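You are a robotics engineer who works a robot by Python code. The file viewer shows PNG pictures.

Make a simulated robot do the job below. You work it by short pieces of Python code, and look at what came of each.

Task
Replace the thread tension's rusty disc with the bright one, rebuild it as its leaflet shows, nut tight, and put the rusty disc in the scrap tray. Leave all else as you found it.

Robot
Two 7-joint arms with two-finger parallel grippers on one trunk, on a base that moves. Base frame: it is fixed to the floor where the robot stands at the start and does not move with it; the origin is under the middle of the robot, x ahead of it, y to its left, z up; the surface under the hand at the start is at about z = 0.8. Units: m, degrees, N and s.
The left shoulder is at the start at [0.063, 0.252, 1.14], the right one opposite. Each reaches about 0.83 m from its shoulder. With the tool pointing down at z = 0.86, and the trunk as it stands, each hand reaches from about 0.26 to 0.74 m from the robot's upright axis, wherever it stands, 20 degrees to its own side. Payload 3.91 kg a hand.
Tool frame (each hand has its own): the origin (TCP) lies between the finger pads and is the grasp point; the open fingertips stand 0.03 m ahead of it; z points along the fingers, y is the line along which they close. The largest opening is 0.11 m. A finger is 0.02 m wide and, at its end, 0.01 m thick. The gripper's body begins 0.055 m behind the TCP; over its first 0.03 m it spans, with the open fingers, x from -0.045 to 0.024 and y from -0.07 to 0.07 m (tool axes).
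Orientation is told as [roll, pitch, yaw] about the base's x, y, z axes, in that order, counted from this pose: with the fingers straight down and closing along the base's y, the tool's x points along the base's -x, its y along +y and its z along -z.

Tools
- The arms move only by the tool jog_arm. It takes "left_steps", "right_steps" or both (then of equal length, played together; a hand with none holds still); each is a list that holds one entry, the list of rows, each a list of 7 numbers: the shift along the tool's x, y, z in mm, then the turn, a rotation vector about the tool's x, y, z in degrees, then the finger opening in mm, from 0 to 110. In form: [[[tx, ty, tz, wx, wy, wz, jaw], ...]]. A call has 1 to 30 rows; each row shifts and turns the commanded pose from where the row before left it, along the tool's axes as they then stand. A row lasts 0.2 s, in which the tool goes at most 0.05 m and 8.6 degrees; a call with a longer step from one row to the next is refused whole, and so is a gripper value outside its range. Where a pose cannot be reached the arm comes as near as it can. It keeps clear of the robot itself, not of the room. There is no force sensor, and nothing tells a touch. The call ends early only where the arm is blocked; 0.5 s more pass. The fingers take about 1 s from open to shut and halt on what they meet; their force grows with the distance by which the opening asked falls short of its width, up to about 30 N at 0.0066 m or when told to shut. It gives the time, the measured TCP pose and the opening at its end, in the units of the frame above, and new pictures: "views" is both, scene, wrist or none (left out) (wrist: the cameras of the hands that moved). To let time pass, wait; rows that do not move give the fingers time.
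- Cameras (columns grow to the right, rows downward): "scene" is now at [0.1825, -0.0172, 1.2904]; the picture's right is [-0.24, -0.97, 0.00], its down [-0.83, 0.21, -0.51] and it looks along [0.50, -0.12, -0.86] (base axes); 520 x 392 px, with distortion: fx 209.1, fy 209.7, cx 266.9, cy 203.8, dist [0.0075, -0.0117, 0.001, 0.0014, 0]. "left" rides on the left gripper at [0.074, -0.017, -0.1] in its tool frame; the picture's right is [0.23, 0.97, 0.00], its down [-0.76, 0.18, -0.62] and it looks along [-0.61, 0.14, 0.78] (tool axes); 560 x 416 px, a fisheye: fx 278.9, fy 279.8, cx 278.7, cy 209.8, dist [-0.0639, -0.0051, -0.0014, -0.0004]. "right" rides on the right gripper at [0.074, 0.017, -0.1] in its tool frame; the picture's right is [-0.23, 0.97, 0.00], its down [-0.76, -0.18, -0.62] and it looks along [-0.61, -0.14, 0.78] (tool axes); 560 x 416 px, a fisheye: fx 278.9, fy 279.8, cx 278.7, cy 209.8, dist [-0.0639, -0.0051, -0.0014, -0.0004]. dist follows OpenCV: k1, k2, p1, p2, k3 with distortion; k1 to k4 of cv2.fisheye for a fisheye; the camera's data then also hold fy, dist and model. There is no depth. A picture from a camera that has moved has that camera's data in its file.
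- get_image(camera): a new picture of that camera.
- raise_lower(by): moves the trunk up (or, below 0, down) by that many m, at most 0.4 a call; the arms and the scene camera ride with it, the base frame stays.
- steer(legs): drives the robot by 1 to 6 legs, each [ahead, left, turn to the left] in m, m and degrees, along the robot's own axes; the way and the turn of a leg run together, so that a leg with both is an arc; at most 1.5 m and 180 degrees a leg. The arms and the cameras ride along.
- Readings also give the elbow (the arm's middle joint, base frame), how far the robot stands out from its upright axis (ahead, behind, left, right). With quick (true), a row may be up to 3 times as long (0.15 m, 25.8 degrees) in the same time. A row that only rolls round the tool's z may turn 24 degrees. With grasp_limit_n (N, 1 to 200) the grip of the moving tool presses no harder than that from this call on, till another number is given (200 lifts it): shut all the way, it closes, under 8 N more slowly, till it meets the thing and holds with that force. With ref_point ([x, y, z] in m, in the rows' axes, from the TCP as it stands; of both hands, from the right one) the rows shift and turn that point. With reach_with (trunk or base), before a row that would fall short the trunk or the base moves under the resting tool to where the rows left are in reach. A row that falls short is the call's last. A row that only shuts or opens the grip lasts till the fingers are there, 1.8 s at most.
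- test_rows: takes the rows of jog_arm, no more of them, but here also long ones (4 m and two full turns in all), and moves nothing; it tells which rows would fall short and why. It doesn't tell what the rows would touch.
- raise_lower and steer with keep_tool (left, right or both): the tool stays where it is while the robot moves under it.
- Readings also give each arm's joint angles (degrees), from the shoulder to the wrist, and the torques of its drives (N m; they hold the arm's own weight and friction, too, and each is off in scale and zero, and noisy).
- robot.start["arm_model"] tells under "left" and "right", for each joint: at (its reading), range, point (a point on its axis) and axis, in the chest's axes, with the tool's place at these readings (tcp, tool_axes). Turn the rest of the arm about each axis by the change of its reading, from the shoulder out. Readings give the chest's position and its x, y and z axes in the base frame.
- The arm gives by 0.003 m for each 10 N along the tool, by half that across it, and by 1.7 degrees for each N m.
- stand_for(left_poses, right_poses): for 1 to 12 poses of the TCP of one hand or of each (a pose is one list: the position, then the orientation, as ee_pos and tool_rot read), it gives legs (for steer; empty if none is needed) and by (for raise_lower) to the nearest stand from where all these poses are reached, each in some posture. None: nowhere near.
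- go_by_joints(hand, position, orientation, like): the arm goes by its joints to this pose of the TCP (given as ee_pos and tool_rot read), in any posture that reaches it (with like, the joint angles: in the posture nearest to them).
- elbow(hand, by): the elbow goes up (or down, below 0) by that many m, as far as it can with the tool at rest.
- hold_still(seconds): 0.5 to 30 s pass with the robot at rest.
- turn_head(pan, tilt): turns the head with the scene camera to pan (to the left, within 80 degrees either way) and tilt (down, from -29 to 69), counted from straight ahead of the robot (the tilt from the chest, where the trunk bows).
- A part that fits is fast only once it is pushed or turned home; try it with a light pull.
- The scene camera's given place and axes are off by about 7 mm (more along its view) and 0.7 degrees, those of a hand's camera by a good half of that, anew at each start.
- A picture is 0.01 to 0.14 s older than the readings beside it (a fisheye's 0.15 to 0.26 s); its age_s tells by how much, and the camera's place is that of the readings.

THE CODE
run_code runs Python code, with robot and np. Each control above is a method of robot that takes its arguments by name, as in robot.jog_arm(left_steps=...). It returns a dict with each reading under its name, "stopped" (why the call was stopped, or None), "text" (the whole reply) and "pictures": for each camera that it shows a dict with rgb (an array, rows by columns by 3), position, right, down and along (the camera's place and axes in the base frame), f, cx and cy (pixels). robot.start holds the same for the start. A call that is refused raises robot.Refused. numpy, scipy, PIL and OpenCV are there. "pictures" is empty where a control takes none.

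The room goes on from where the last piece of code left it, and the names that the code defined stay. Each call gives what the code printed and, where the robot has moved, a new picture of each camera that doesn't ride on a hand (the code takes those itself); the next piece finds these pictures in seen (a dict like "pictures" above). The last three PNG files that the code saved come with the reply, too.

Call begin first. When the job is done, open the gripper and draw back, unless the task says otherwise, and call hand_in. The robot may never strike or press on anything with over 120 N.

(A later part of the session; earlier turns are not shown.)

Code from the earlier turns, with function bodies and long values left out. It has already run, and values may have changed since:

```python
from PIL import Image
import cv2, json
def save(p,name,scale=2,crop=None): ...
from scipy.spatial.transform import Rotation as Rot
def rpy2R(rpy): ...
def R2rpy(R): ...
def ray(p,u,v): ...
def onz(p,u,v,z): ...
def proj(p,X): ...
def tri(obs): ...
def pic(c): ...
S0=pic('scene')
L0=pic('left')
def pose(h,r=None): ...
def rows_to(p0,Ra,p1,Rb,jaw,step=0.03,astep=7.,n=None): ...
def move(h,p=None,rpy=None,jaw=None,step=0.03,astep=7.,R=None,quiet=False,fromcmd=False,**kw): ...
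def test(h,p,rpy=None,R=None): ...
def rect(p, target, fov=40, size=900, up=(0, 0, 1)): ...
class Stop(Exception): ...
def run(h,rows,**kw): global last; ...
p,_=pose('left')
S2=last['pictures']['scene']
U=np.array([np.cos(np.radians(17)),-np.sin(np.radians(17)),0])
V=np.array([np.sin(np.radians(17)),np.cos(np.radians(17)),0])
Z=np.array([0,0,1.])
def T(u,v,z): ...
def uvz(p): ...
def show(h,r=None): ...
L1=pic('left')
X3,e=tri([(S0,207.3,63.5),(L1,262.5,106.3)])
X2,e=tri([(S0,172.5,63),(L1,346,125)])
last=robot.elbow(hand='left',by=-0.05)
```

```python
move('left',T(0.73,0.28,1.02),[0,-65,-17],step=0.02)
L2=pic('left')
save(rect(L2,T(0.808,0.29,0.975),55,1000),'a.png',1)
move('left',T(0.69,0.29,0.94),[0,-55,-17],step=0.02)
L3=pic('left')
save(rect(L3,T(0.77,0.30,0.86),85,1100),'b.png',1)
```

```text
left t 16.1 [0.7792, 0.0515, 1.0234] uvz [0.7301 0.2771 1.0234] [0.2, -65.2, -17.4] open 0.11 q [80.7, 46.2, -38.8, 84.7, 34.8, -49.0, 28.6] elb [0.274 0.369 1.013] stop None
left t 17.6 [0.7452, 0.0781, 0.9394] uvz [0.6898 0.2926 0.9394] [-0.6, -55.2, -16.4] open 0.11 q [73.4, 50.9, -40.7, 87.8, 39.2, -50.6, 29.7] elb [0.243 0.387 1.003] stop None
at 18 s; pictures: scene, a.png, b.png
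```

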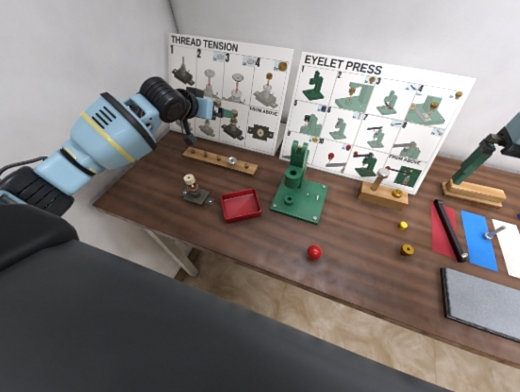

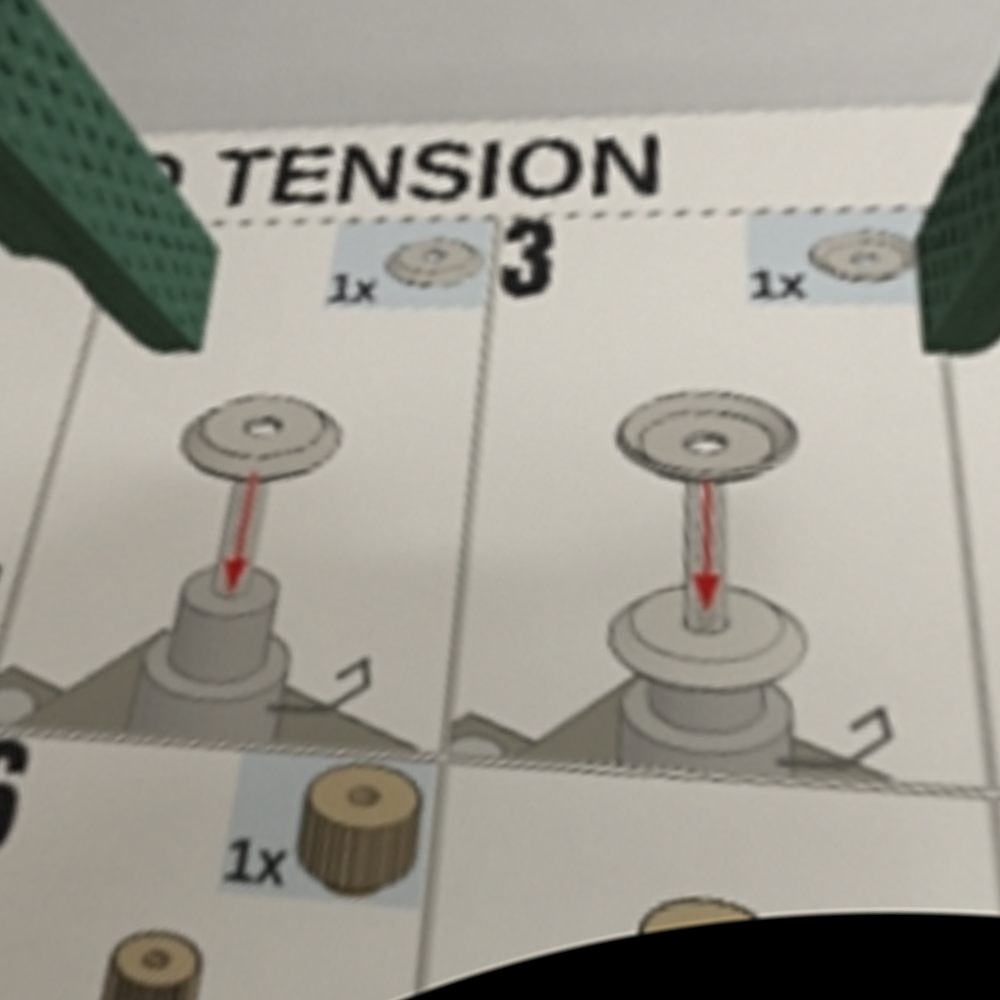

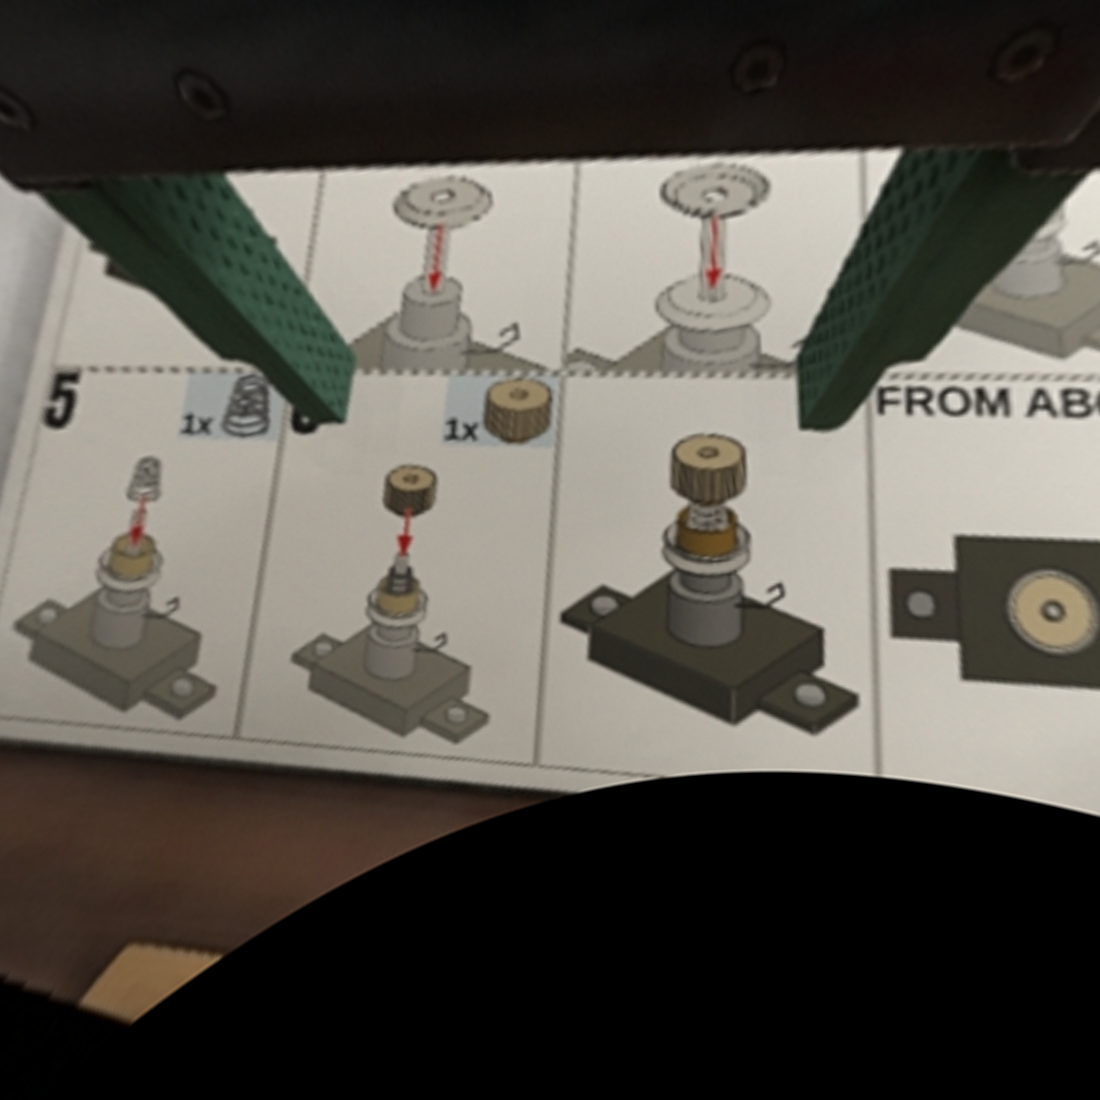

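```python
move('left',T(0.72,0.16,1.02),[0,-65,-17],step=0.02)
L4=pic('left')
save(rect(L4,T(0.808,0.15,0.985),50,900),'a.png',1)
move('left',T(0.66,0.19,0.96),[0,-40,-17],step=0.02)
move('left',T(0.65,0.195,0.875),[0,-35,-17],step=0.02)
L5=pic('left')
save(L5,'left.png',2)
save(rect(L5,T(0.623,0.197,0.82),35,900),'b.png',1)
```

```text
left t 19.6 [0.7386, -0.0576, 1.0175] uvz [0.7232 0.1609 1.0175] [0.2, -64.8, -17.0] open 0.11 q [80.9, 35.5, -42.7, 91.7, 19.9, -60.3, 41.0] elb [0.31  0.316 0.995] stop None
left t 20.9 [0.6841, -0.0112, 0.9615] uvz [0.6575 0.1893 0.9615] [0.3, -40.2, -17.1] open 0.11 q [80.0, 41.2, -42.0, 95.6, 39.8, -79.5, 35.0] elb [0.289 0.342 1.002] stop None
left t 22.6 [0.6775, -0.0052, 0.8755] uvz [0.6494 0.1931 0.8755] [-0.2, -34.7, -16.8] open 0.11 q [74.2, 40.6, -44.8, 90.6, 39.6, -73.7, 34.3] elb [0.274 0.341 0.976] stop None
at 23 s; pictures: scene, a.png, left.png, b.png
```

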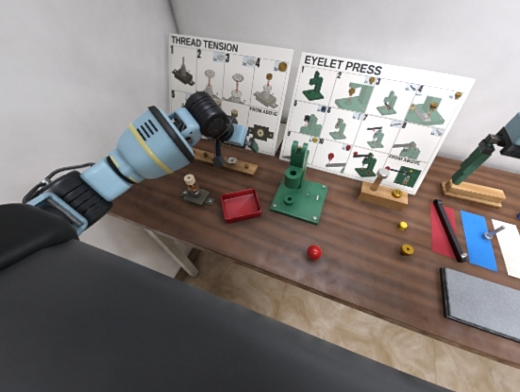

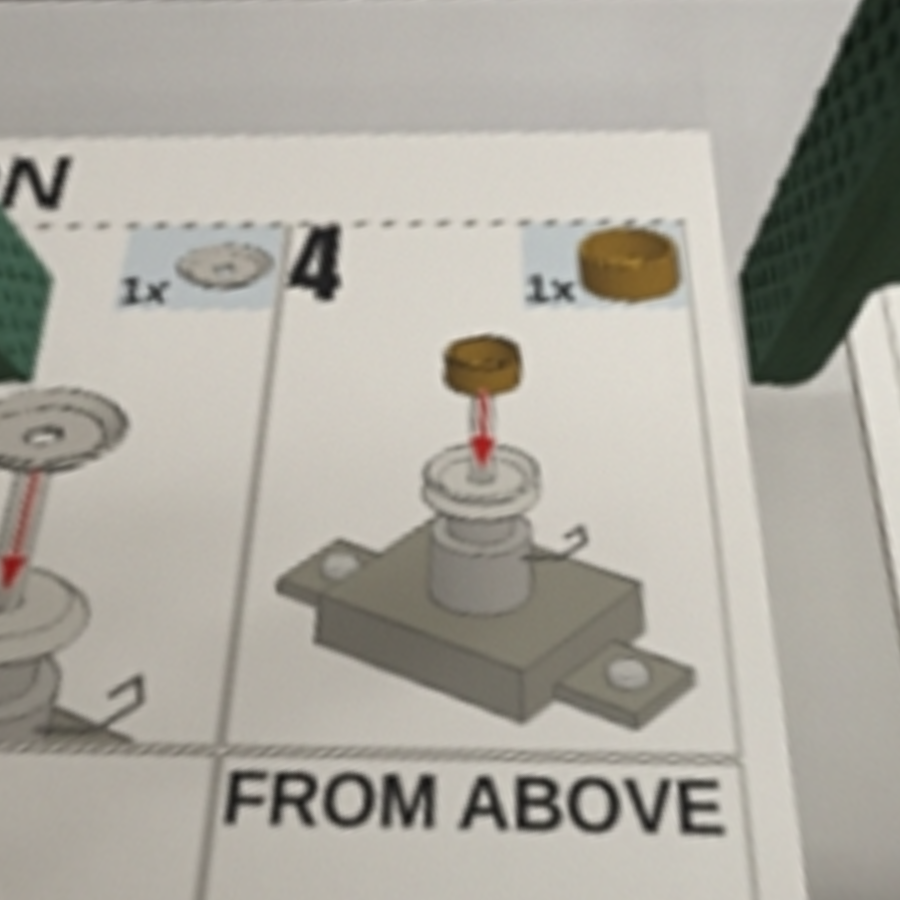

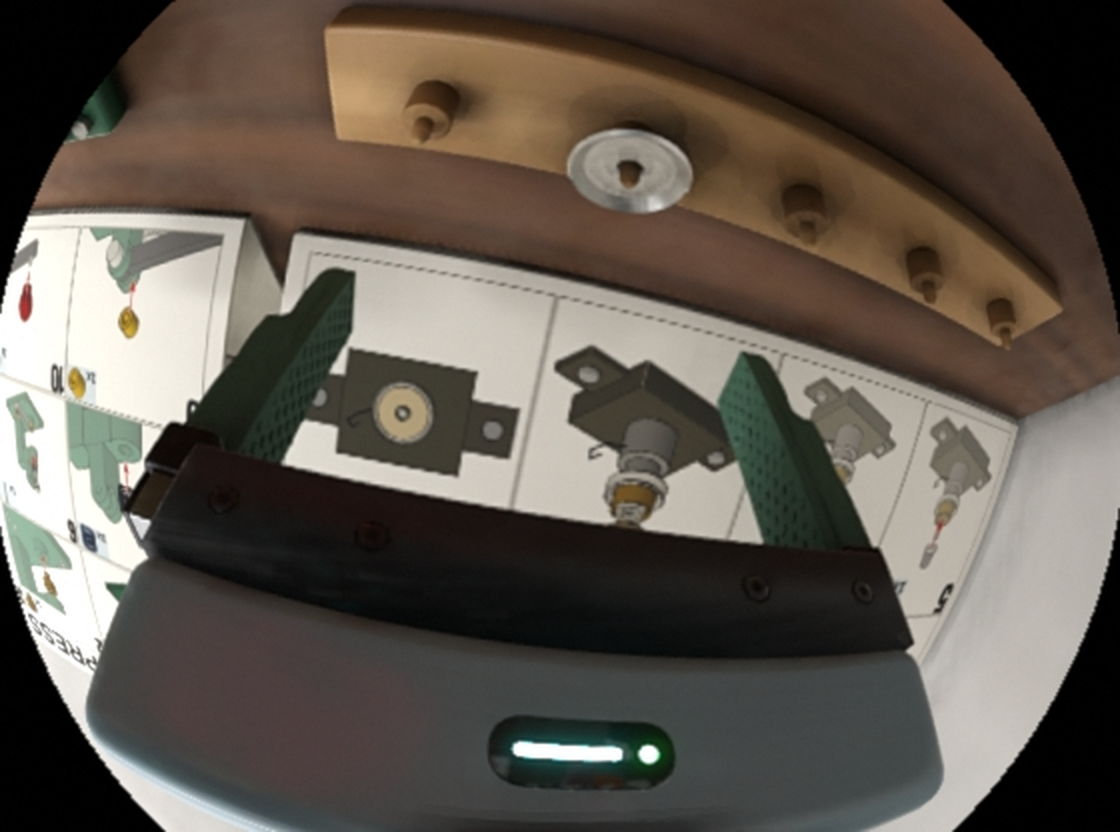

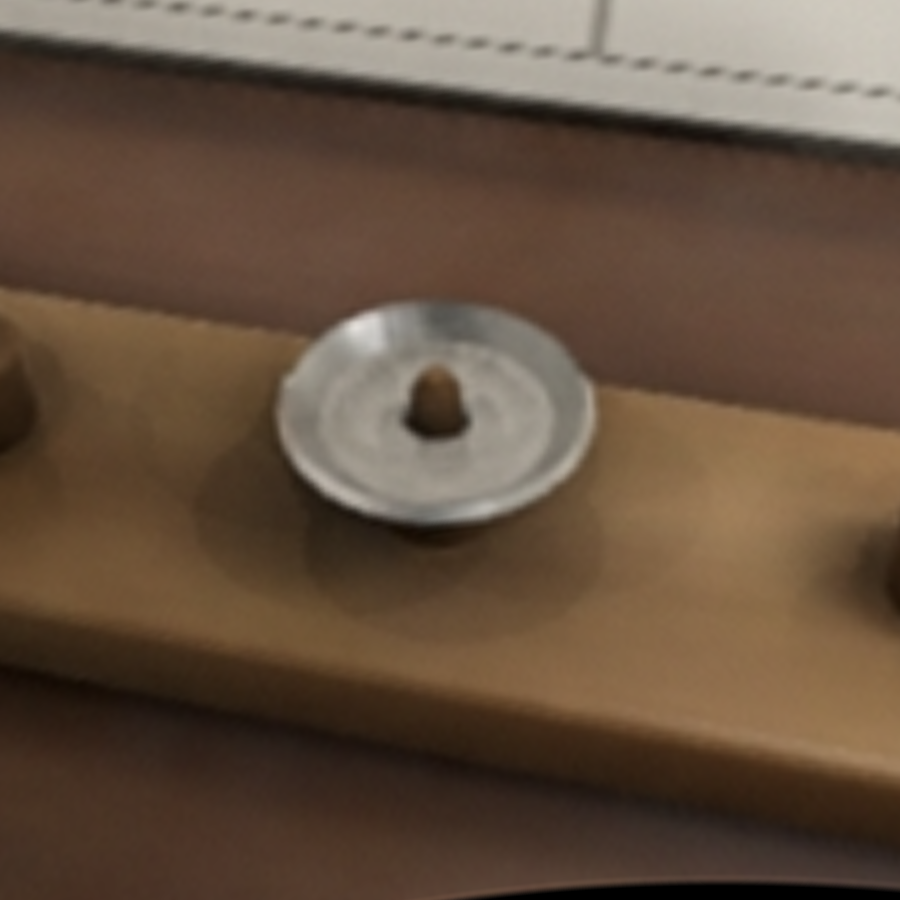

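```python
move('left',T(0.65,0.195,0.96),[0,-35,-17],step=0.02)
test('left',T(0.49,0.24,0.97),[0,-45,-17])
move('left',T(0.49,0.24,0.97),[0,-45,-17],step=0.02)
L6=pic('left')
save(L6,'left.png',2)
test('left',T(0.49,0.24,0.905),[0,-45,-17])
```

```text
left t 24.1 [0.6782, -0.0039, 0.959] uvz [0.6497 0.1946 0.959 ] [-0.1, -35.2, -16.9] open 0.11 q [82.5, 42.0, -43.4, 94.0, 44.9, -82.8, 34.0] elb [0.291 0.345 1.013] stop None
every row is in reach
left t 26.3 [0.5415, 0.0881, 0.9694] uvz [0.4921 0.2426 0.9694] [0.0, -45.1, -17.3] open 0.11 q [55.4, 74.3, -30.0, 132.6, 44.9, -69.8, 52.8] elb [0.137 0.453 1.06 ] stop None
every row is in reach
at 26 s; pictures: scene, left.png
```

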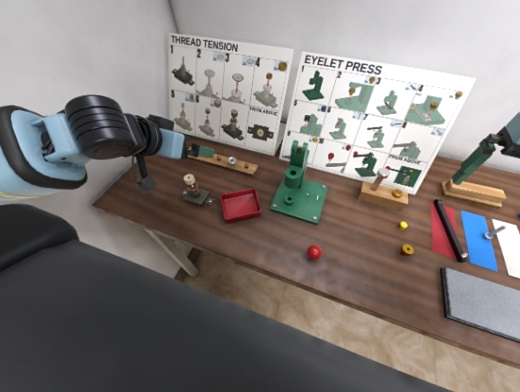

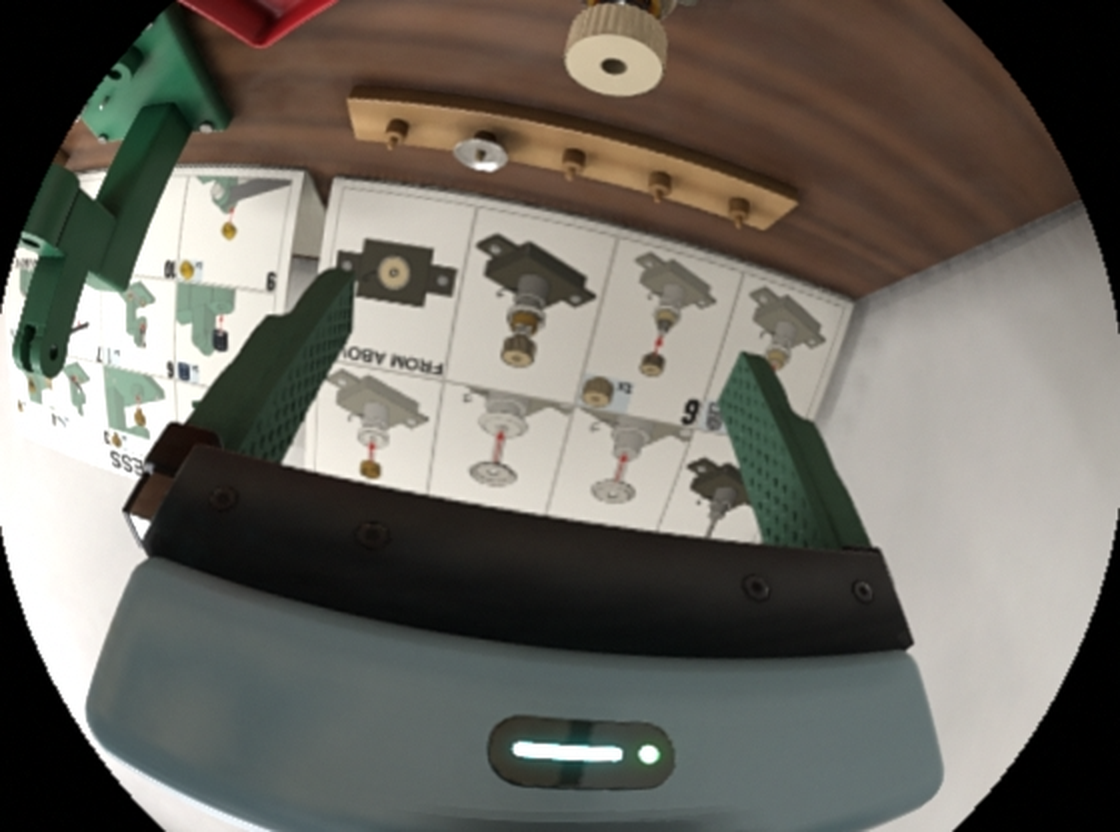

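```python
Xn,e=tri([(L6,307,33),(L0,87,79.5)]);print(Xn,uvz(Xn),e)
last=robot.elbow(hand='left',by=-0.06);show('left')
move('left',T(0.49,0.24,0.92),[0,-45,-17],step=0.02)
L7=pic('left')
move('left',T(0.485,0.24,0.875),[0,-45,-17],step=0.015)
L8=pic('left')
save(L8,'left.png',2)
save(rect(L8,T(0.47,0.24,0.84),45,1000),'b.png',1)
```

```text
[0.52015547 0.09247682 0.88463107] [0.47038955 0.24051477 0.88463107] [np.float64(1.48), np.float64(1.48)]
left t 27.3 [0.542, 0.0884, 0.9693] uvz [0.4925 0.243  0.9693] [0.0, -45.0, -17.3] open 0.11 q [44.6, 65.2, -14.8, 132.5, 43.4, -77.0, 44.9] elb [0.138 0.442 1.011] stop None
left t 28.3 [0.5365, 0.0881, 0.9203] uvz [0.4873 0.2411 0.9203] [-0.1, -45.0, -17.2] open 0.11 q [37.3, 63.8, -16.4, 131.3, 36.0, -71.1, 46.1] elb [0.122 0.435 0.994] stop None
left t 29.6 [0.5338, 0.0874, 0.8752] uvz [0.4849 0.2396 0.8752] [0.1, -45.0, -16.8] open 0.11 q [32.1, 61.1, -18.5, 128.9, 28.7, -66.5, 47.0] elb [0.109 0.427 0.974] stop None
at 30 s; pictures: scene, left.png, b.png
```

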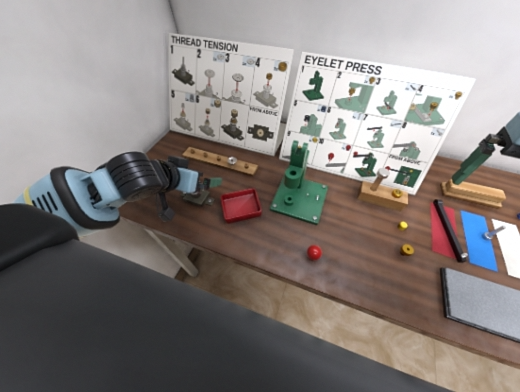

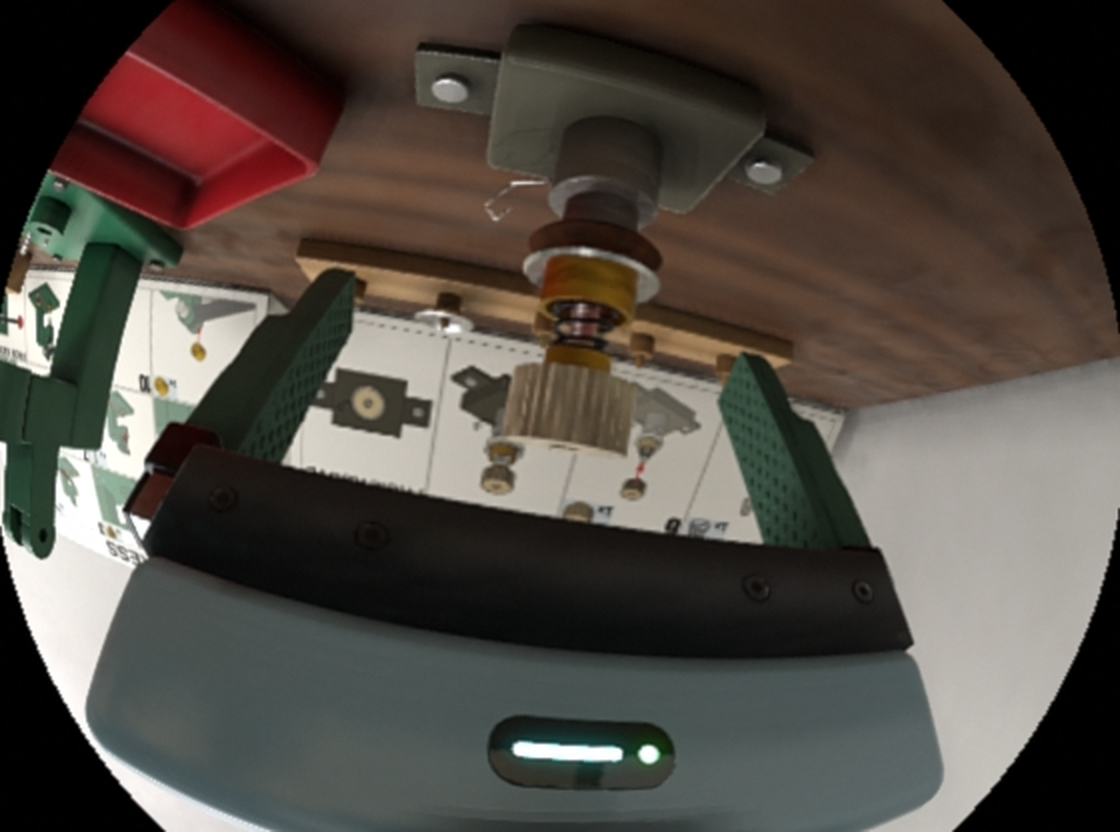

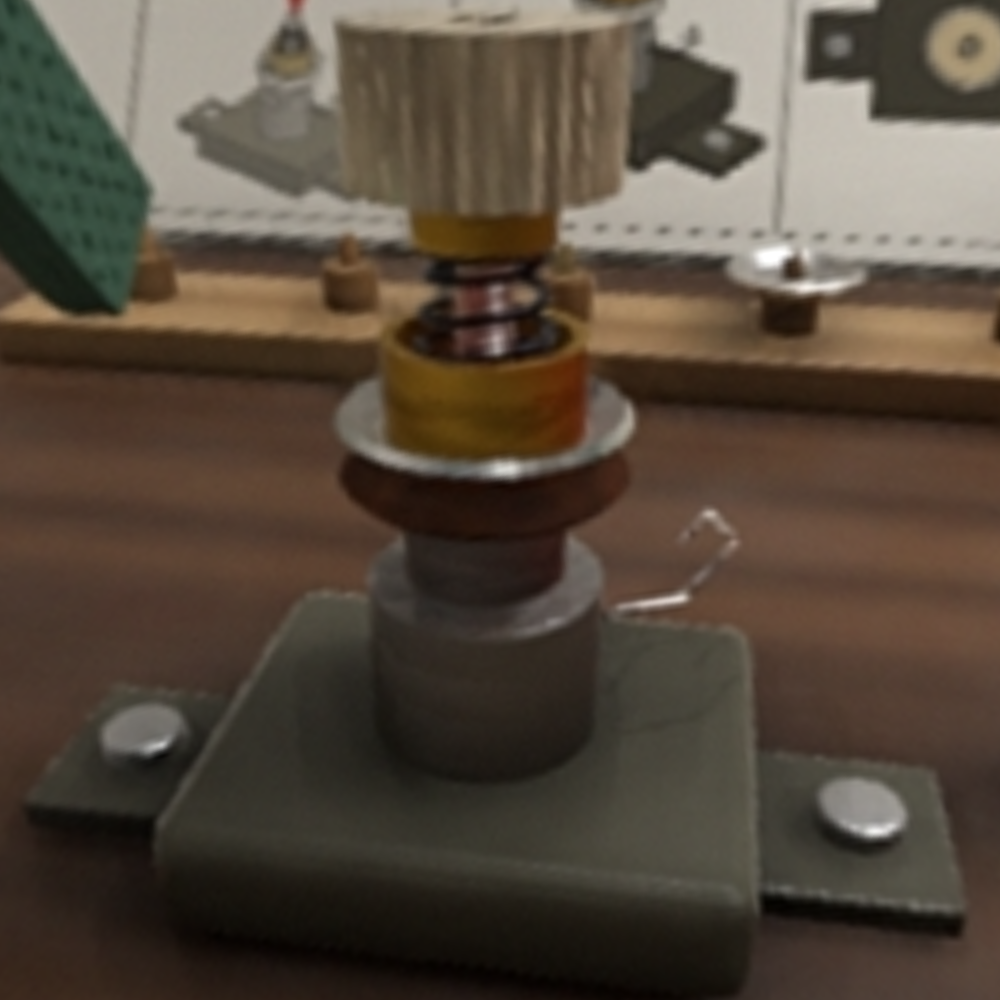

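```python
save(rect(L8,T(0.623,0.197,0.82),14,700),'a.png',1)
move('left',T(0.485,0.24,0.95),[0,-35,-17],step=0.02)
last=robot.raise_lower(by=0.05);show('left');print(last['text'])
move('left',T(0.47,0.24,0.95),[0,0,-17],step=0.02)
L9=pic('left');save(L9,'left.png',2)
for uv in [(204,66),(241,75),(287,87),(329.5,99),(370,112)]:
    print(uvz(onz(L6,*uv,0.825)).round(4))
test('left',T(0.62,0.35,0.90),[0,0,-17])
test('left',T(0.62,0.35,0.84),[0,0,-17])
```

```text
left t 30.9 [0.535, 0.0852, 0.95] uvz [0.4867 0.2379 0.95  ] [0.0, -34.9, -17.1] open 0.11 q [50.8, 61.2, -19.0, 128.8, 49.2, -86.7, 42.1] elb [0.158 0.423 0.998] stop None
left t 32.1 [0.5347, 0.0865, 1.0] uvz [0.486  0.2391 1.    ] [0.0, -34.9, -17.1] open 0.11 q [45.7, 57.7, -19.1, 125.4, 47.4, -87.3, 39.1] elb [0.151 0.419 1.041] stop None
time: 32.1
left_ee_pos: [0.5347, 0.0865, 1.0]
left_tool_rot: [0.0, -34.9, -17.1]
left_opening: 0.11
left_joint angles: [45.7, 57.7, -19.1, 125.4, 47.4, -87.3, 39.1]
left_joint torques: [12.44, 9.65, 8.01, 3.71, -0.38, 0.58, 0.05]
left_elbow: [0.2665, 0.3563, 1.0409]
right_ee_pos: [0.4198, -0.522, 1.0739]
right_tool_rot: [0.0, 0.0, -16.9]
right_opening: 0.1098
right_joint angles: [102.0, 39.6, -65.2, 85.4, -98.3, 108.8, -136.9]
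right_joint torques: [19.92, 1.02, 7.89, 0.86, 0.21, 0.12, 0.01]
right_elbow: [0.1456, -0.6253, 1.1696]
trunk travel left (down, up): [-0.453, 0.061]
robot x, y, heading: [-0.0292, -0.1093, -17.1]
stands out: [0.605, 0.28, 0.609, 0.522]
chest position: [-0.0053, -0.1152, 1.2027]
chest axes: [[0.8979, -0.2726, -0.3456], [0.2905, 0.9569, 0.0], [0.3307, -0.1004, 0.9384]]
head pan, tilt: [19.9, 54.9]
left t 33.6 [0.5185, 0.0915, 0.9509] uvz [0.4691 0.2391 0.9509] [0.2, 0.2, -16.9] open 0.11 q [64.5, 52.3, -38.0, 104.7, 67.1, -108.2, 36.4] elb [0.214 0.392 1.059] stop None
[0.6111 0.1579 0.825 ]
[0.6189 0.1983 0.825 ]
[0.6251 0.2492 0.825 ]
[0.6277 0.2984 0.825 ]
[0.6287 0.3496 0.825 ]
every row is in reach
every row is in reach
at 34 s; pictures: scene, a.png, left.png
```

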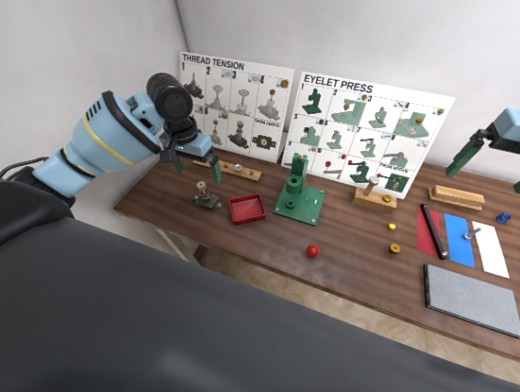

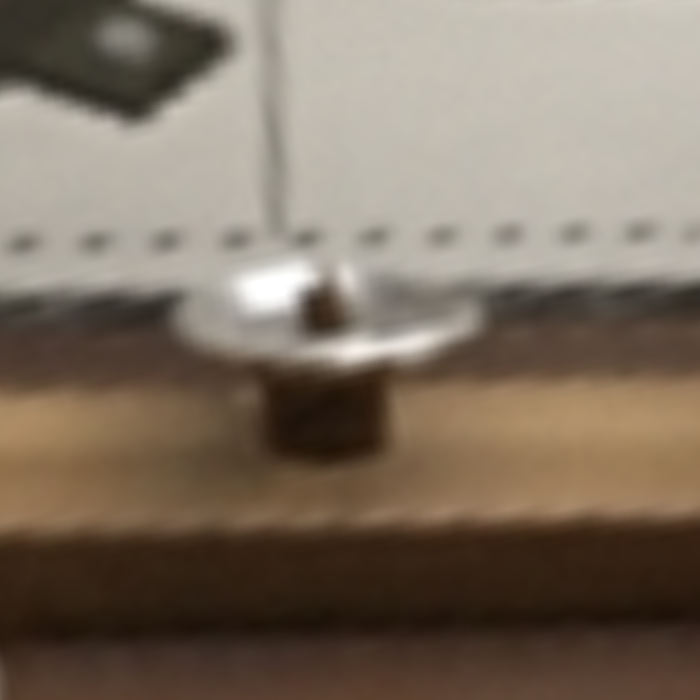

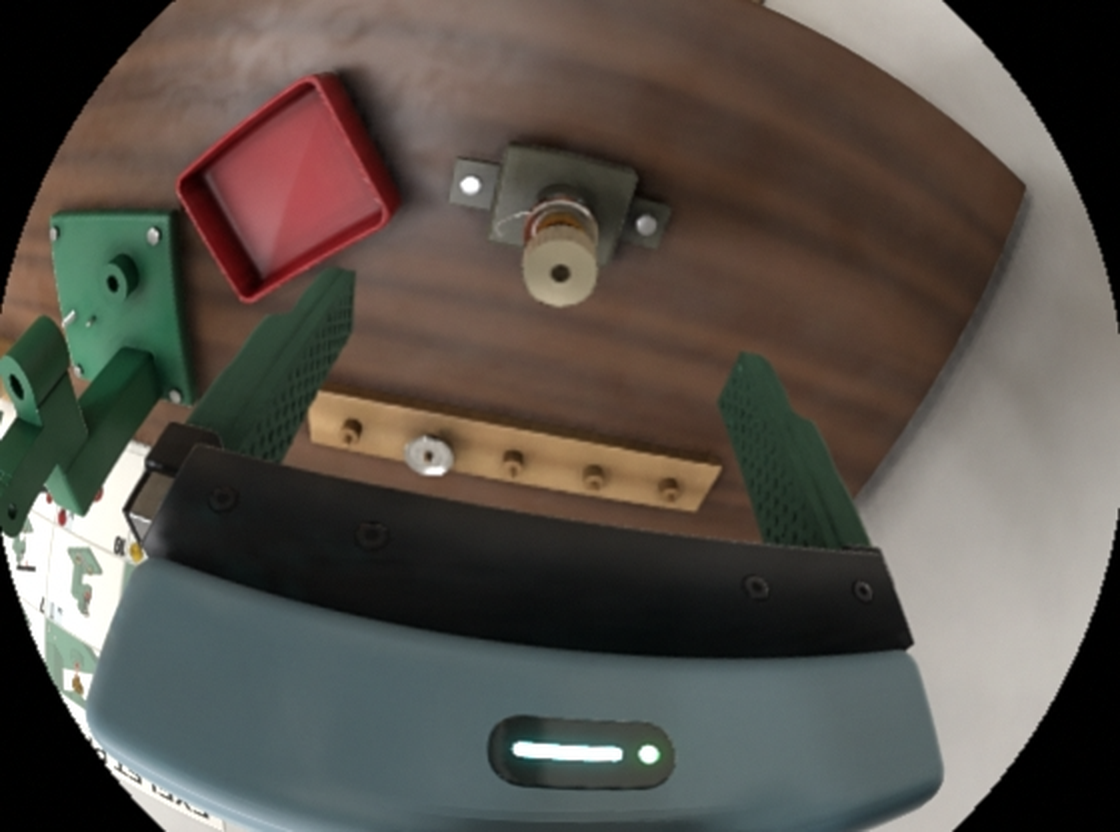

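```python
def snap(h,wait=0.5):
    global last
    if wait: last=robot.hold_still(seconds=wait)
    r=robot.get_image(camera=h);p=r['pictures'][h]
    src=r if h+'_ee_pos' in r else last
    if h!='scene':
        p['tp'],p['tR']=pose(h,src);p['open']=src[h+'_opening'];p['hand']=h
    return p
CAL=[snap('left')]
for (u,v,z,rpy) in [(0.47,0.24,0.925,[0,0,-17]),(0.47,0.24,0.925,[0,0,-77]),(0.47,0.24,0.925,[0,0,-137]),(0.47,0.24,0.925,[0,0,-197]),(0.47,0.24,0.96,[0,0,-107]),(0.47,0.24,0.925,[0,0,43]),(0.47,0.24,0.925,[0,0,100]),(0.47,0.24,0.96,[0,0,10]),(0.50,0.20,0.94,[0,0,-17]),(0.50,0.27,0.94,[0,-10,-17]),(0.47,0.24,0.93,[0,-25,-17])]:
    move('left',T(u,v,z),rpy,step=0.02,astep=8)
    CAL.append(snap('left'))
def montage(ims,name,cols=4):
    h,w=ims[0].shape[:2];rows=(len(ims)+cols-1)//cols
    M=np.zeros((rows*h,cols*w,3),np.uint8)
    for i,im in enumerate(ims): M[i//cols*h:(i//cols+1)*h,i%cols*w:(i%cols+1)*w]=im
    Image.fromarray(M).save(name)
montage([p['rgb'][:280] for p in CAL],'a.png',3)
```

```text
left t 34.8 [0.5202, 0.0939, 0.924] uvz [0.47   0.2419 0.924 ] [-0.3, -0.1, -17.0] open 0.11 q [64.4, 54.3, -42.9, 103.4, 67.4, -101.9, 36.0] elb [0.207 0.398 1.059] stop None
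left t 37.3 [0.5208, 0.0913, 0.9253] uvz [0.4713 0.2396 0.9253] [-0.3, 0.3, -77.1] open 0.11 q [68.3, 55.7, -48.5, 103.3, 69.5, -99.9, -22.9] elb [0.211 0.404 1.074] stop None
left t 39.8 [0.5191, 0.0909, 0.9242] uvz [0.4698 0.2387 0.9242] [0.4, 0.0, -137.0] open 0.11 q [72.1, 58.0, -54.3, 104.1, 71.9, -96.4, -81.2] elb [0.212 0.41  1.09 ] stop None
left t 42.4 [0.5197, 0.0921, 0.9257] uvz [0.4701 0.24   0.9257] [0.1, 0.0, 162.8] open 0.11 q [74.8, 58.9, -57.8, 103.8, 73.4, -95.0, -141.1] elb [0.214 0.412 1.096] stop None
left t 45.6 [0.5191, 0.0925, 0.9598] uvz [0.4694 0.2402 0.9598] [0.1, 0.0, -106.7] open 0.11 q [73.8, 57.7, -50.2, 105.2, 73.9, -101.9, -50.7] elb [0.215 0.408 1.098] stop None
left t 50.2 [0.5203, 0.0924, 0.9245] uvz [0.4706 0.2405 0.9245] [0.1, -0.2, 43.3] open 0.11 q [64.3, 53.6, -42.0, 103.8, 66.7, -103.2, 96.5] elb [0.211 0.395 1.058] stop None
left t 52.7 [0.5191, 0.0916, 0.9275] uvz [0.4696 0.2394 0.9275] [0.5, 0.4, 100.0] open 0.11 q [62.3, 52.6, -38.8, 103.8, 66.1, -104.8, 152.4] elb [0.208 0.394 1.05 ] stop None
left t 56.1 [0.5204, 0.093, 0.9603] uvz [0.4705 0.2411 0.9603] [0.2, 0.3, 9.9] open 0.11 q [71.1, 56.1, -46.4, 104.8, 72.0, -104.3, 65.3] elb [0.219 0.402 1.085] stop None
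left t 57.7 [0.5348, 0.0464, 0.9396] uvz [0.4979 0.2007 0.9396] [0.2, 0.0, -17.1] open 0.11 q [75.2, 49.0, -53.2, 99.0, 69.0, -102.0, 40.4] elb [0.25  0.375 1.073] stop None
left t 59.5 [0.5604, 0.1091, 0.9398] uvz [0.504  0.2682 0.9398] [-0.1, -9.9, -17.1] open 0.11 q [69.7, 59.6, -48.8, 102.3, 66.7, -90.3, 33.7] elb [0.199 0.415 1.091] stop None
left t 61.1 [0.5174, 0.0926, 0.9291] uvz [0.4677 0.2398 0.9291] [0.0, -25.0, -16.9] open 0.11 q [58.6, 68.0, -47.8, 121.1, 53.5, -75.6, 47.8] elb [0.153 0.437 1.093] stop None
at 62 s; pictures: scene, a.png
```

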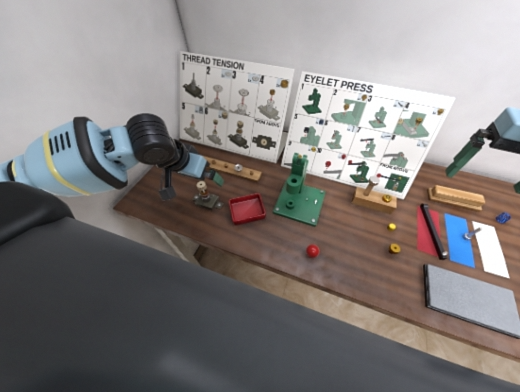

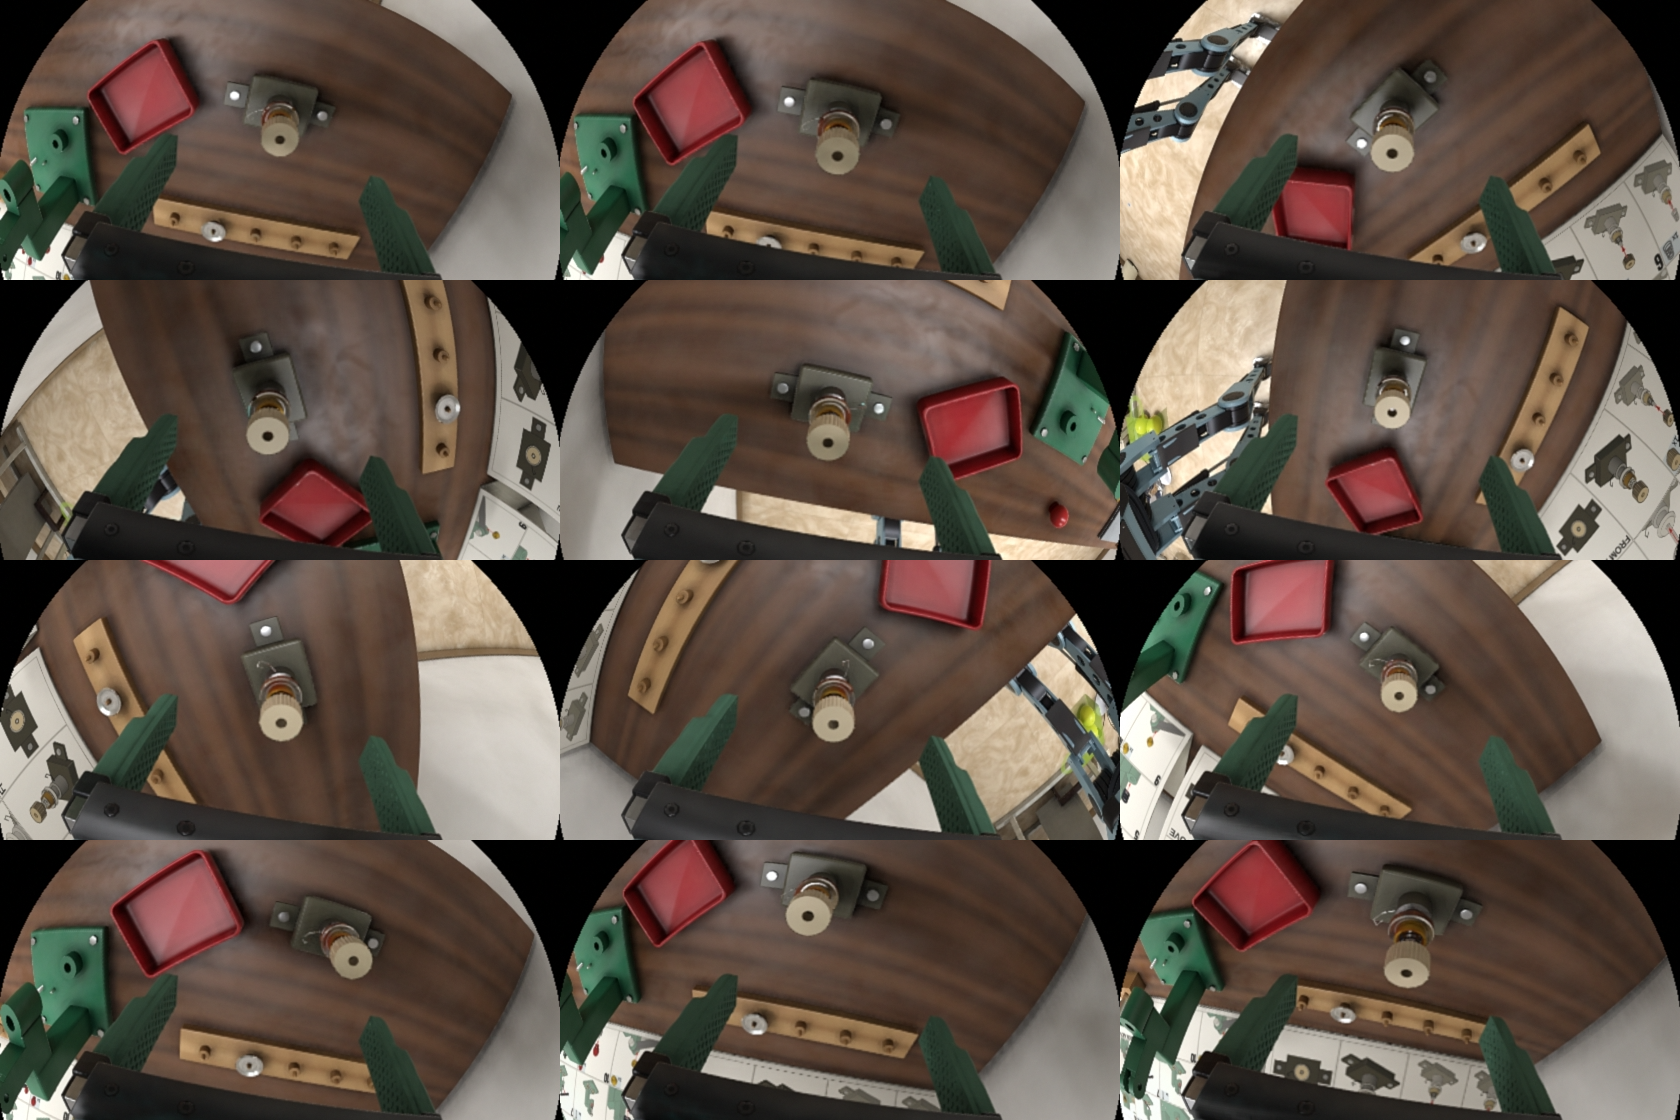

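```python
from scipy.optimize import least_squares
def blob(p,uv,rad,dark):
    g=p['rgb'].astype(float)
    g=g.mean(2) if dark else g.min(2)
    u,v=uv
    for it in range(5):
        yy,xx=np.mgrid[0:g.shape[0],0:g.shape[1]]
        m=(xx-u)**2+(yy-v)**2<rad**2
        vals=g[m]
        lo,hi=np.percentile(vals,4),np.percentile(vals,96)
        if dark: hi=np.percentile(vals,75)
        else: lo=np.percentile(vals,40)
        w=np.clip(((hi-vals) if dark else (vals-lo))/(hi-lo),0,1)
        w=np.clip((w-0.3)/0.4,0,1)
        u=(xx[m]*w).sum()/w.sum();v=(yy[m]*w).sum()/w.sum()
    return np.array([u,v])
guess={0:[(280,139),(234,96),(323,116)],1:[(277.5,156),(229,101),(326,124)],2:[(272,153),(241,143),(310,77)],3:[(267,156),None,(256,67)],4:[(268,163),(319,128),(223,107)],5:[(272,132),None,(285,61)],6:[(281,162),(266,71),None],7:[(273,163),(307,84),None],8:[(279,136),(244,76),None],9:[(353,121),(283,76),None],10:[(248,76),(211,35),(313,55)],11:[(286,132),(240,48),(346,74)]}
OBS=[];ims=[]
for i,g in guess.items():
    im=cv2.resize(CAL[i]['rgb'],None,fx=3,fy=3,interpolation=cv2.INTER_CUBIC)
    for j,uv in enumerate(g):
        if uv is None: continue
        c=blob(CAL[i],uv,10 if j==0 else 9,j==0);OBS.append((i,j,c))
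        cv2.drawMarker(im,tuple(np.round(c*3+1).astype(int)),(255,0,0),cv2.MARKER_CROSS,7)
    x=int(g[0][0]*3)-220
    ims.append(im[60:560,x:x+440])
montage(ims,'a.png',4)
for p in CAL:
    Rc=np.stack([p['right'],p['down'],p['along']],1)
    print((p['tR'].T@(p['position']-p['tp'])).round(4),Rot.from_matrix(p['tR'].T@Rc).as_rotvec(degrees=True).round(2),uvz(p['tp']).round(4),R2rpy(p['tR']).round(1))
```

```text
[ 0.0737 -0.0182 -0.1011] [-32.63 -25.79  73.75] [0.4693 0.2393 0.9507] [  0.2   0.1 -16.9]
[ 0.0736 -0.0185 -0.101 ] [-32.45 -25.72  73.62] [0.4699 0.2419 0.9242] [ -0.2  -0.2 -17. ]
[ 0.074  -0.0166 -0.0997] [-32.63 -25.89  73.65] [0.4714 0.2395 0.9254] [ -0.1   0.4 -77.1]
[ 0.0728 -0.0185 -0.1013] [-32.46 -25.89  73.88] [0.4698 0.2388 0.9241] [ 2.000e-01  1.000e-01 -1.367e+02]
[ 0.0732 -0.0167 -0.1021] [-32.44 -25.77  73.82] [0.4702 0.2401 0.9258] [1.000e-01 0.000e+00 1.627e+02]
[ 0.0745 -0.0163 -0.1009] [-32.54 -25.92  73.67] [0.4694 0.2401 0.9597] [ 1.000e-01  0.000e+00 -1.069e+02]
[ 0.0744 -0.0176 -0.1007] [-32.35 -25.7   73.94] [0.4705 0.2405 0.9245] [ 0.1 -0.3 43.1]
[ 0.0727 -0.0161 -0.1009] [-32.53 -25.8   73.92] [0.4698 0.2392 0.9276] [ 0.3  0.3 99.9]
[ 0.0739 -0.0171 -0.1001] [-32.7  -25.88  73.68] [0.4704 0.2412 0.9603] [0.2 0.3 9.9]
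[ 0.0723 -0.0179 -0.1002] [-32.39 -25.78  73.85] [0.4977 0.2009 0.9398] [  0.3  -0.2 -16.9]
[ 0.0751 -0.0177 -0.1009] [-32.58 -25.73  73.62] [0.504  0.2681 0.9399] [ -0.1  -9.9 -17.1]
[ 0.0738 -0.0176 -0.1008] [-32.55 -25.86  73.84] [0.4677 0.2399 0.9293] [  0.  -25.  -16.8]
at 62 s; pictures: a.png
```

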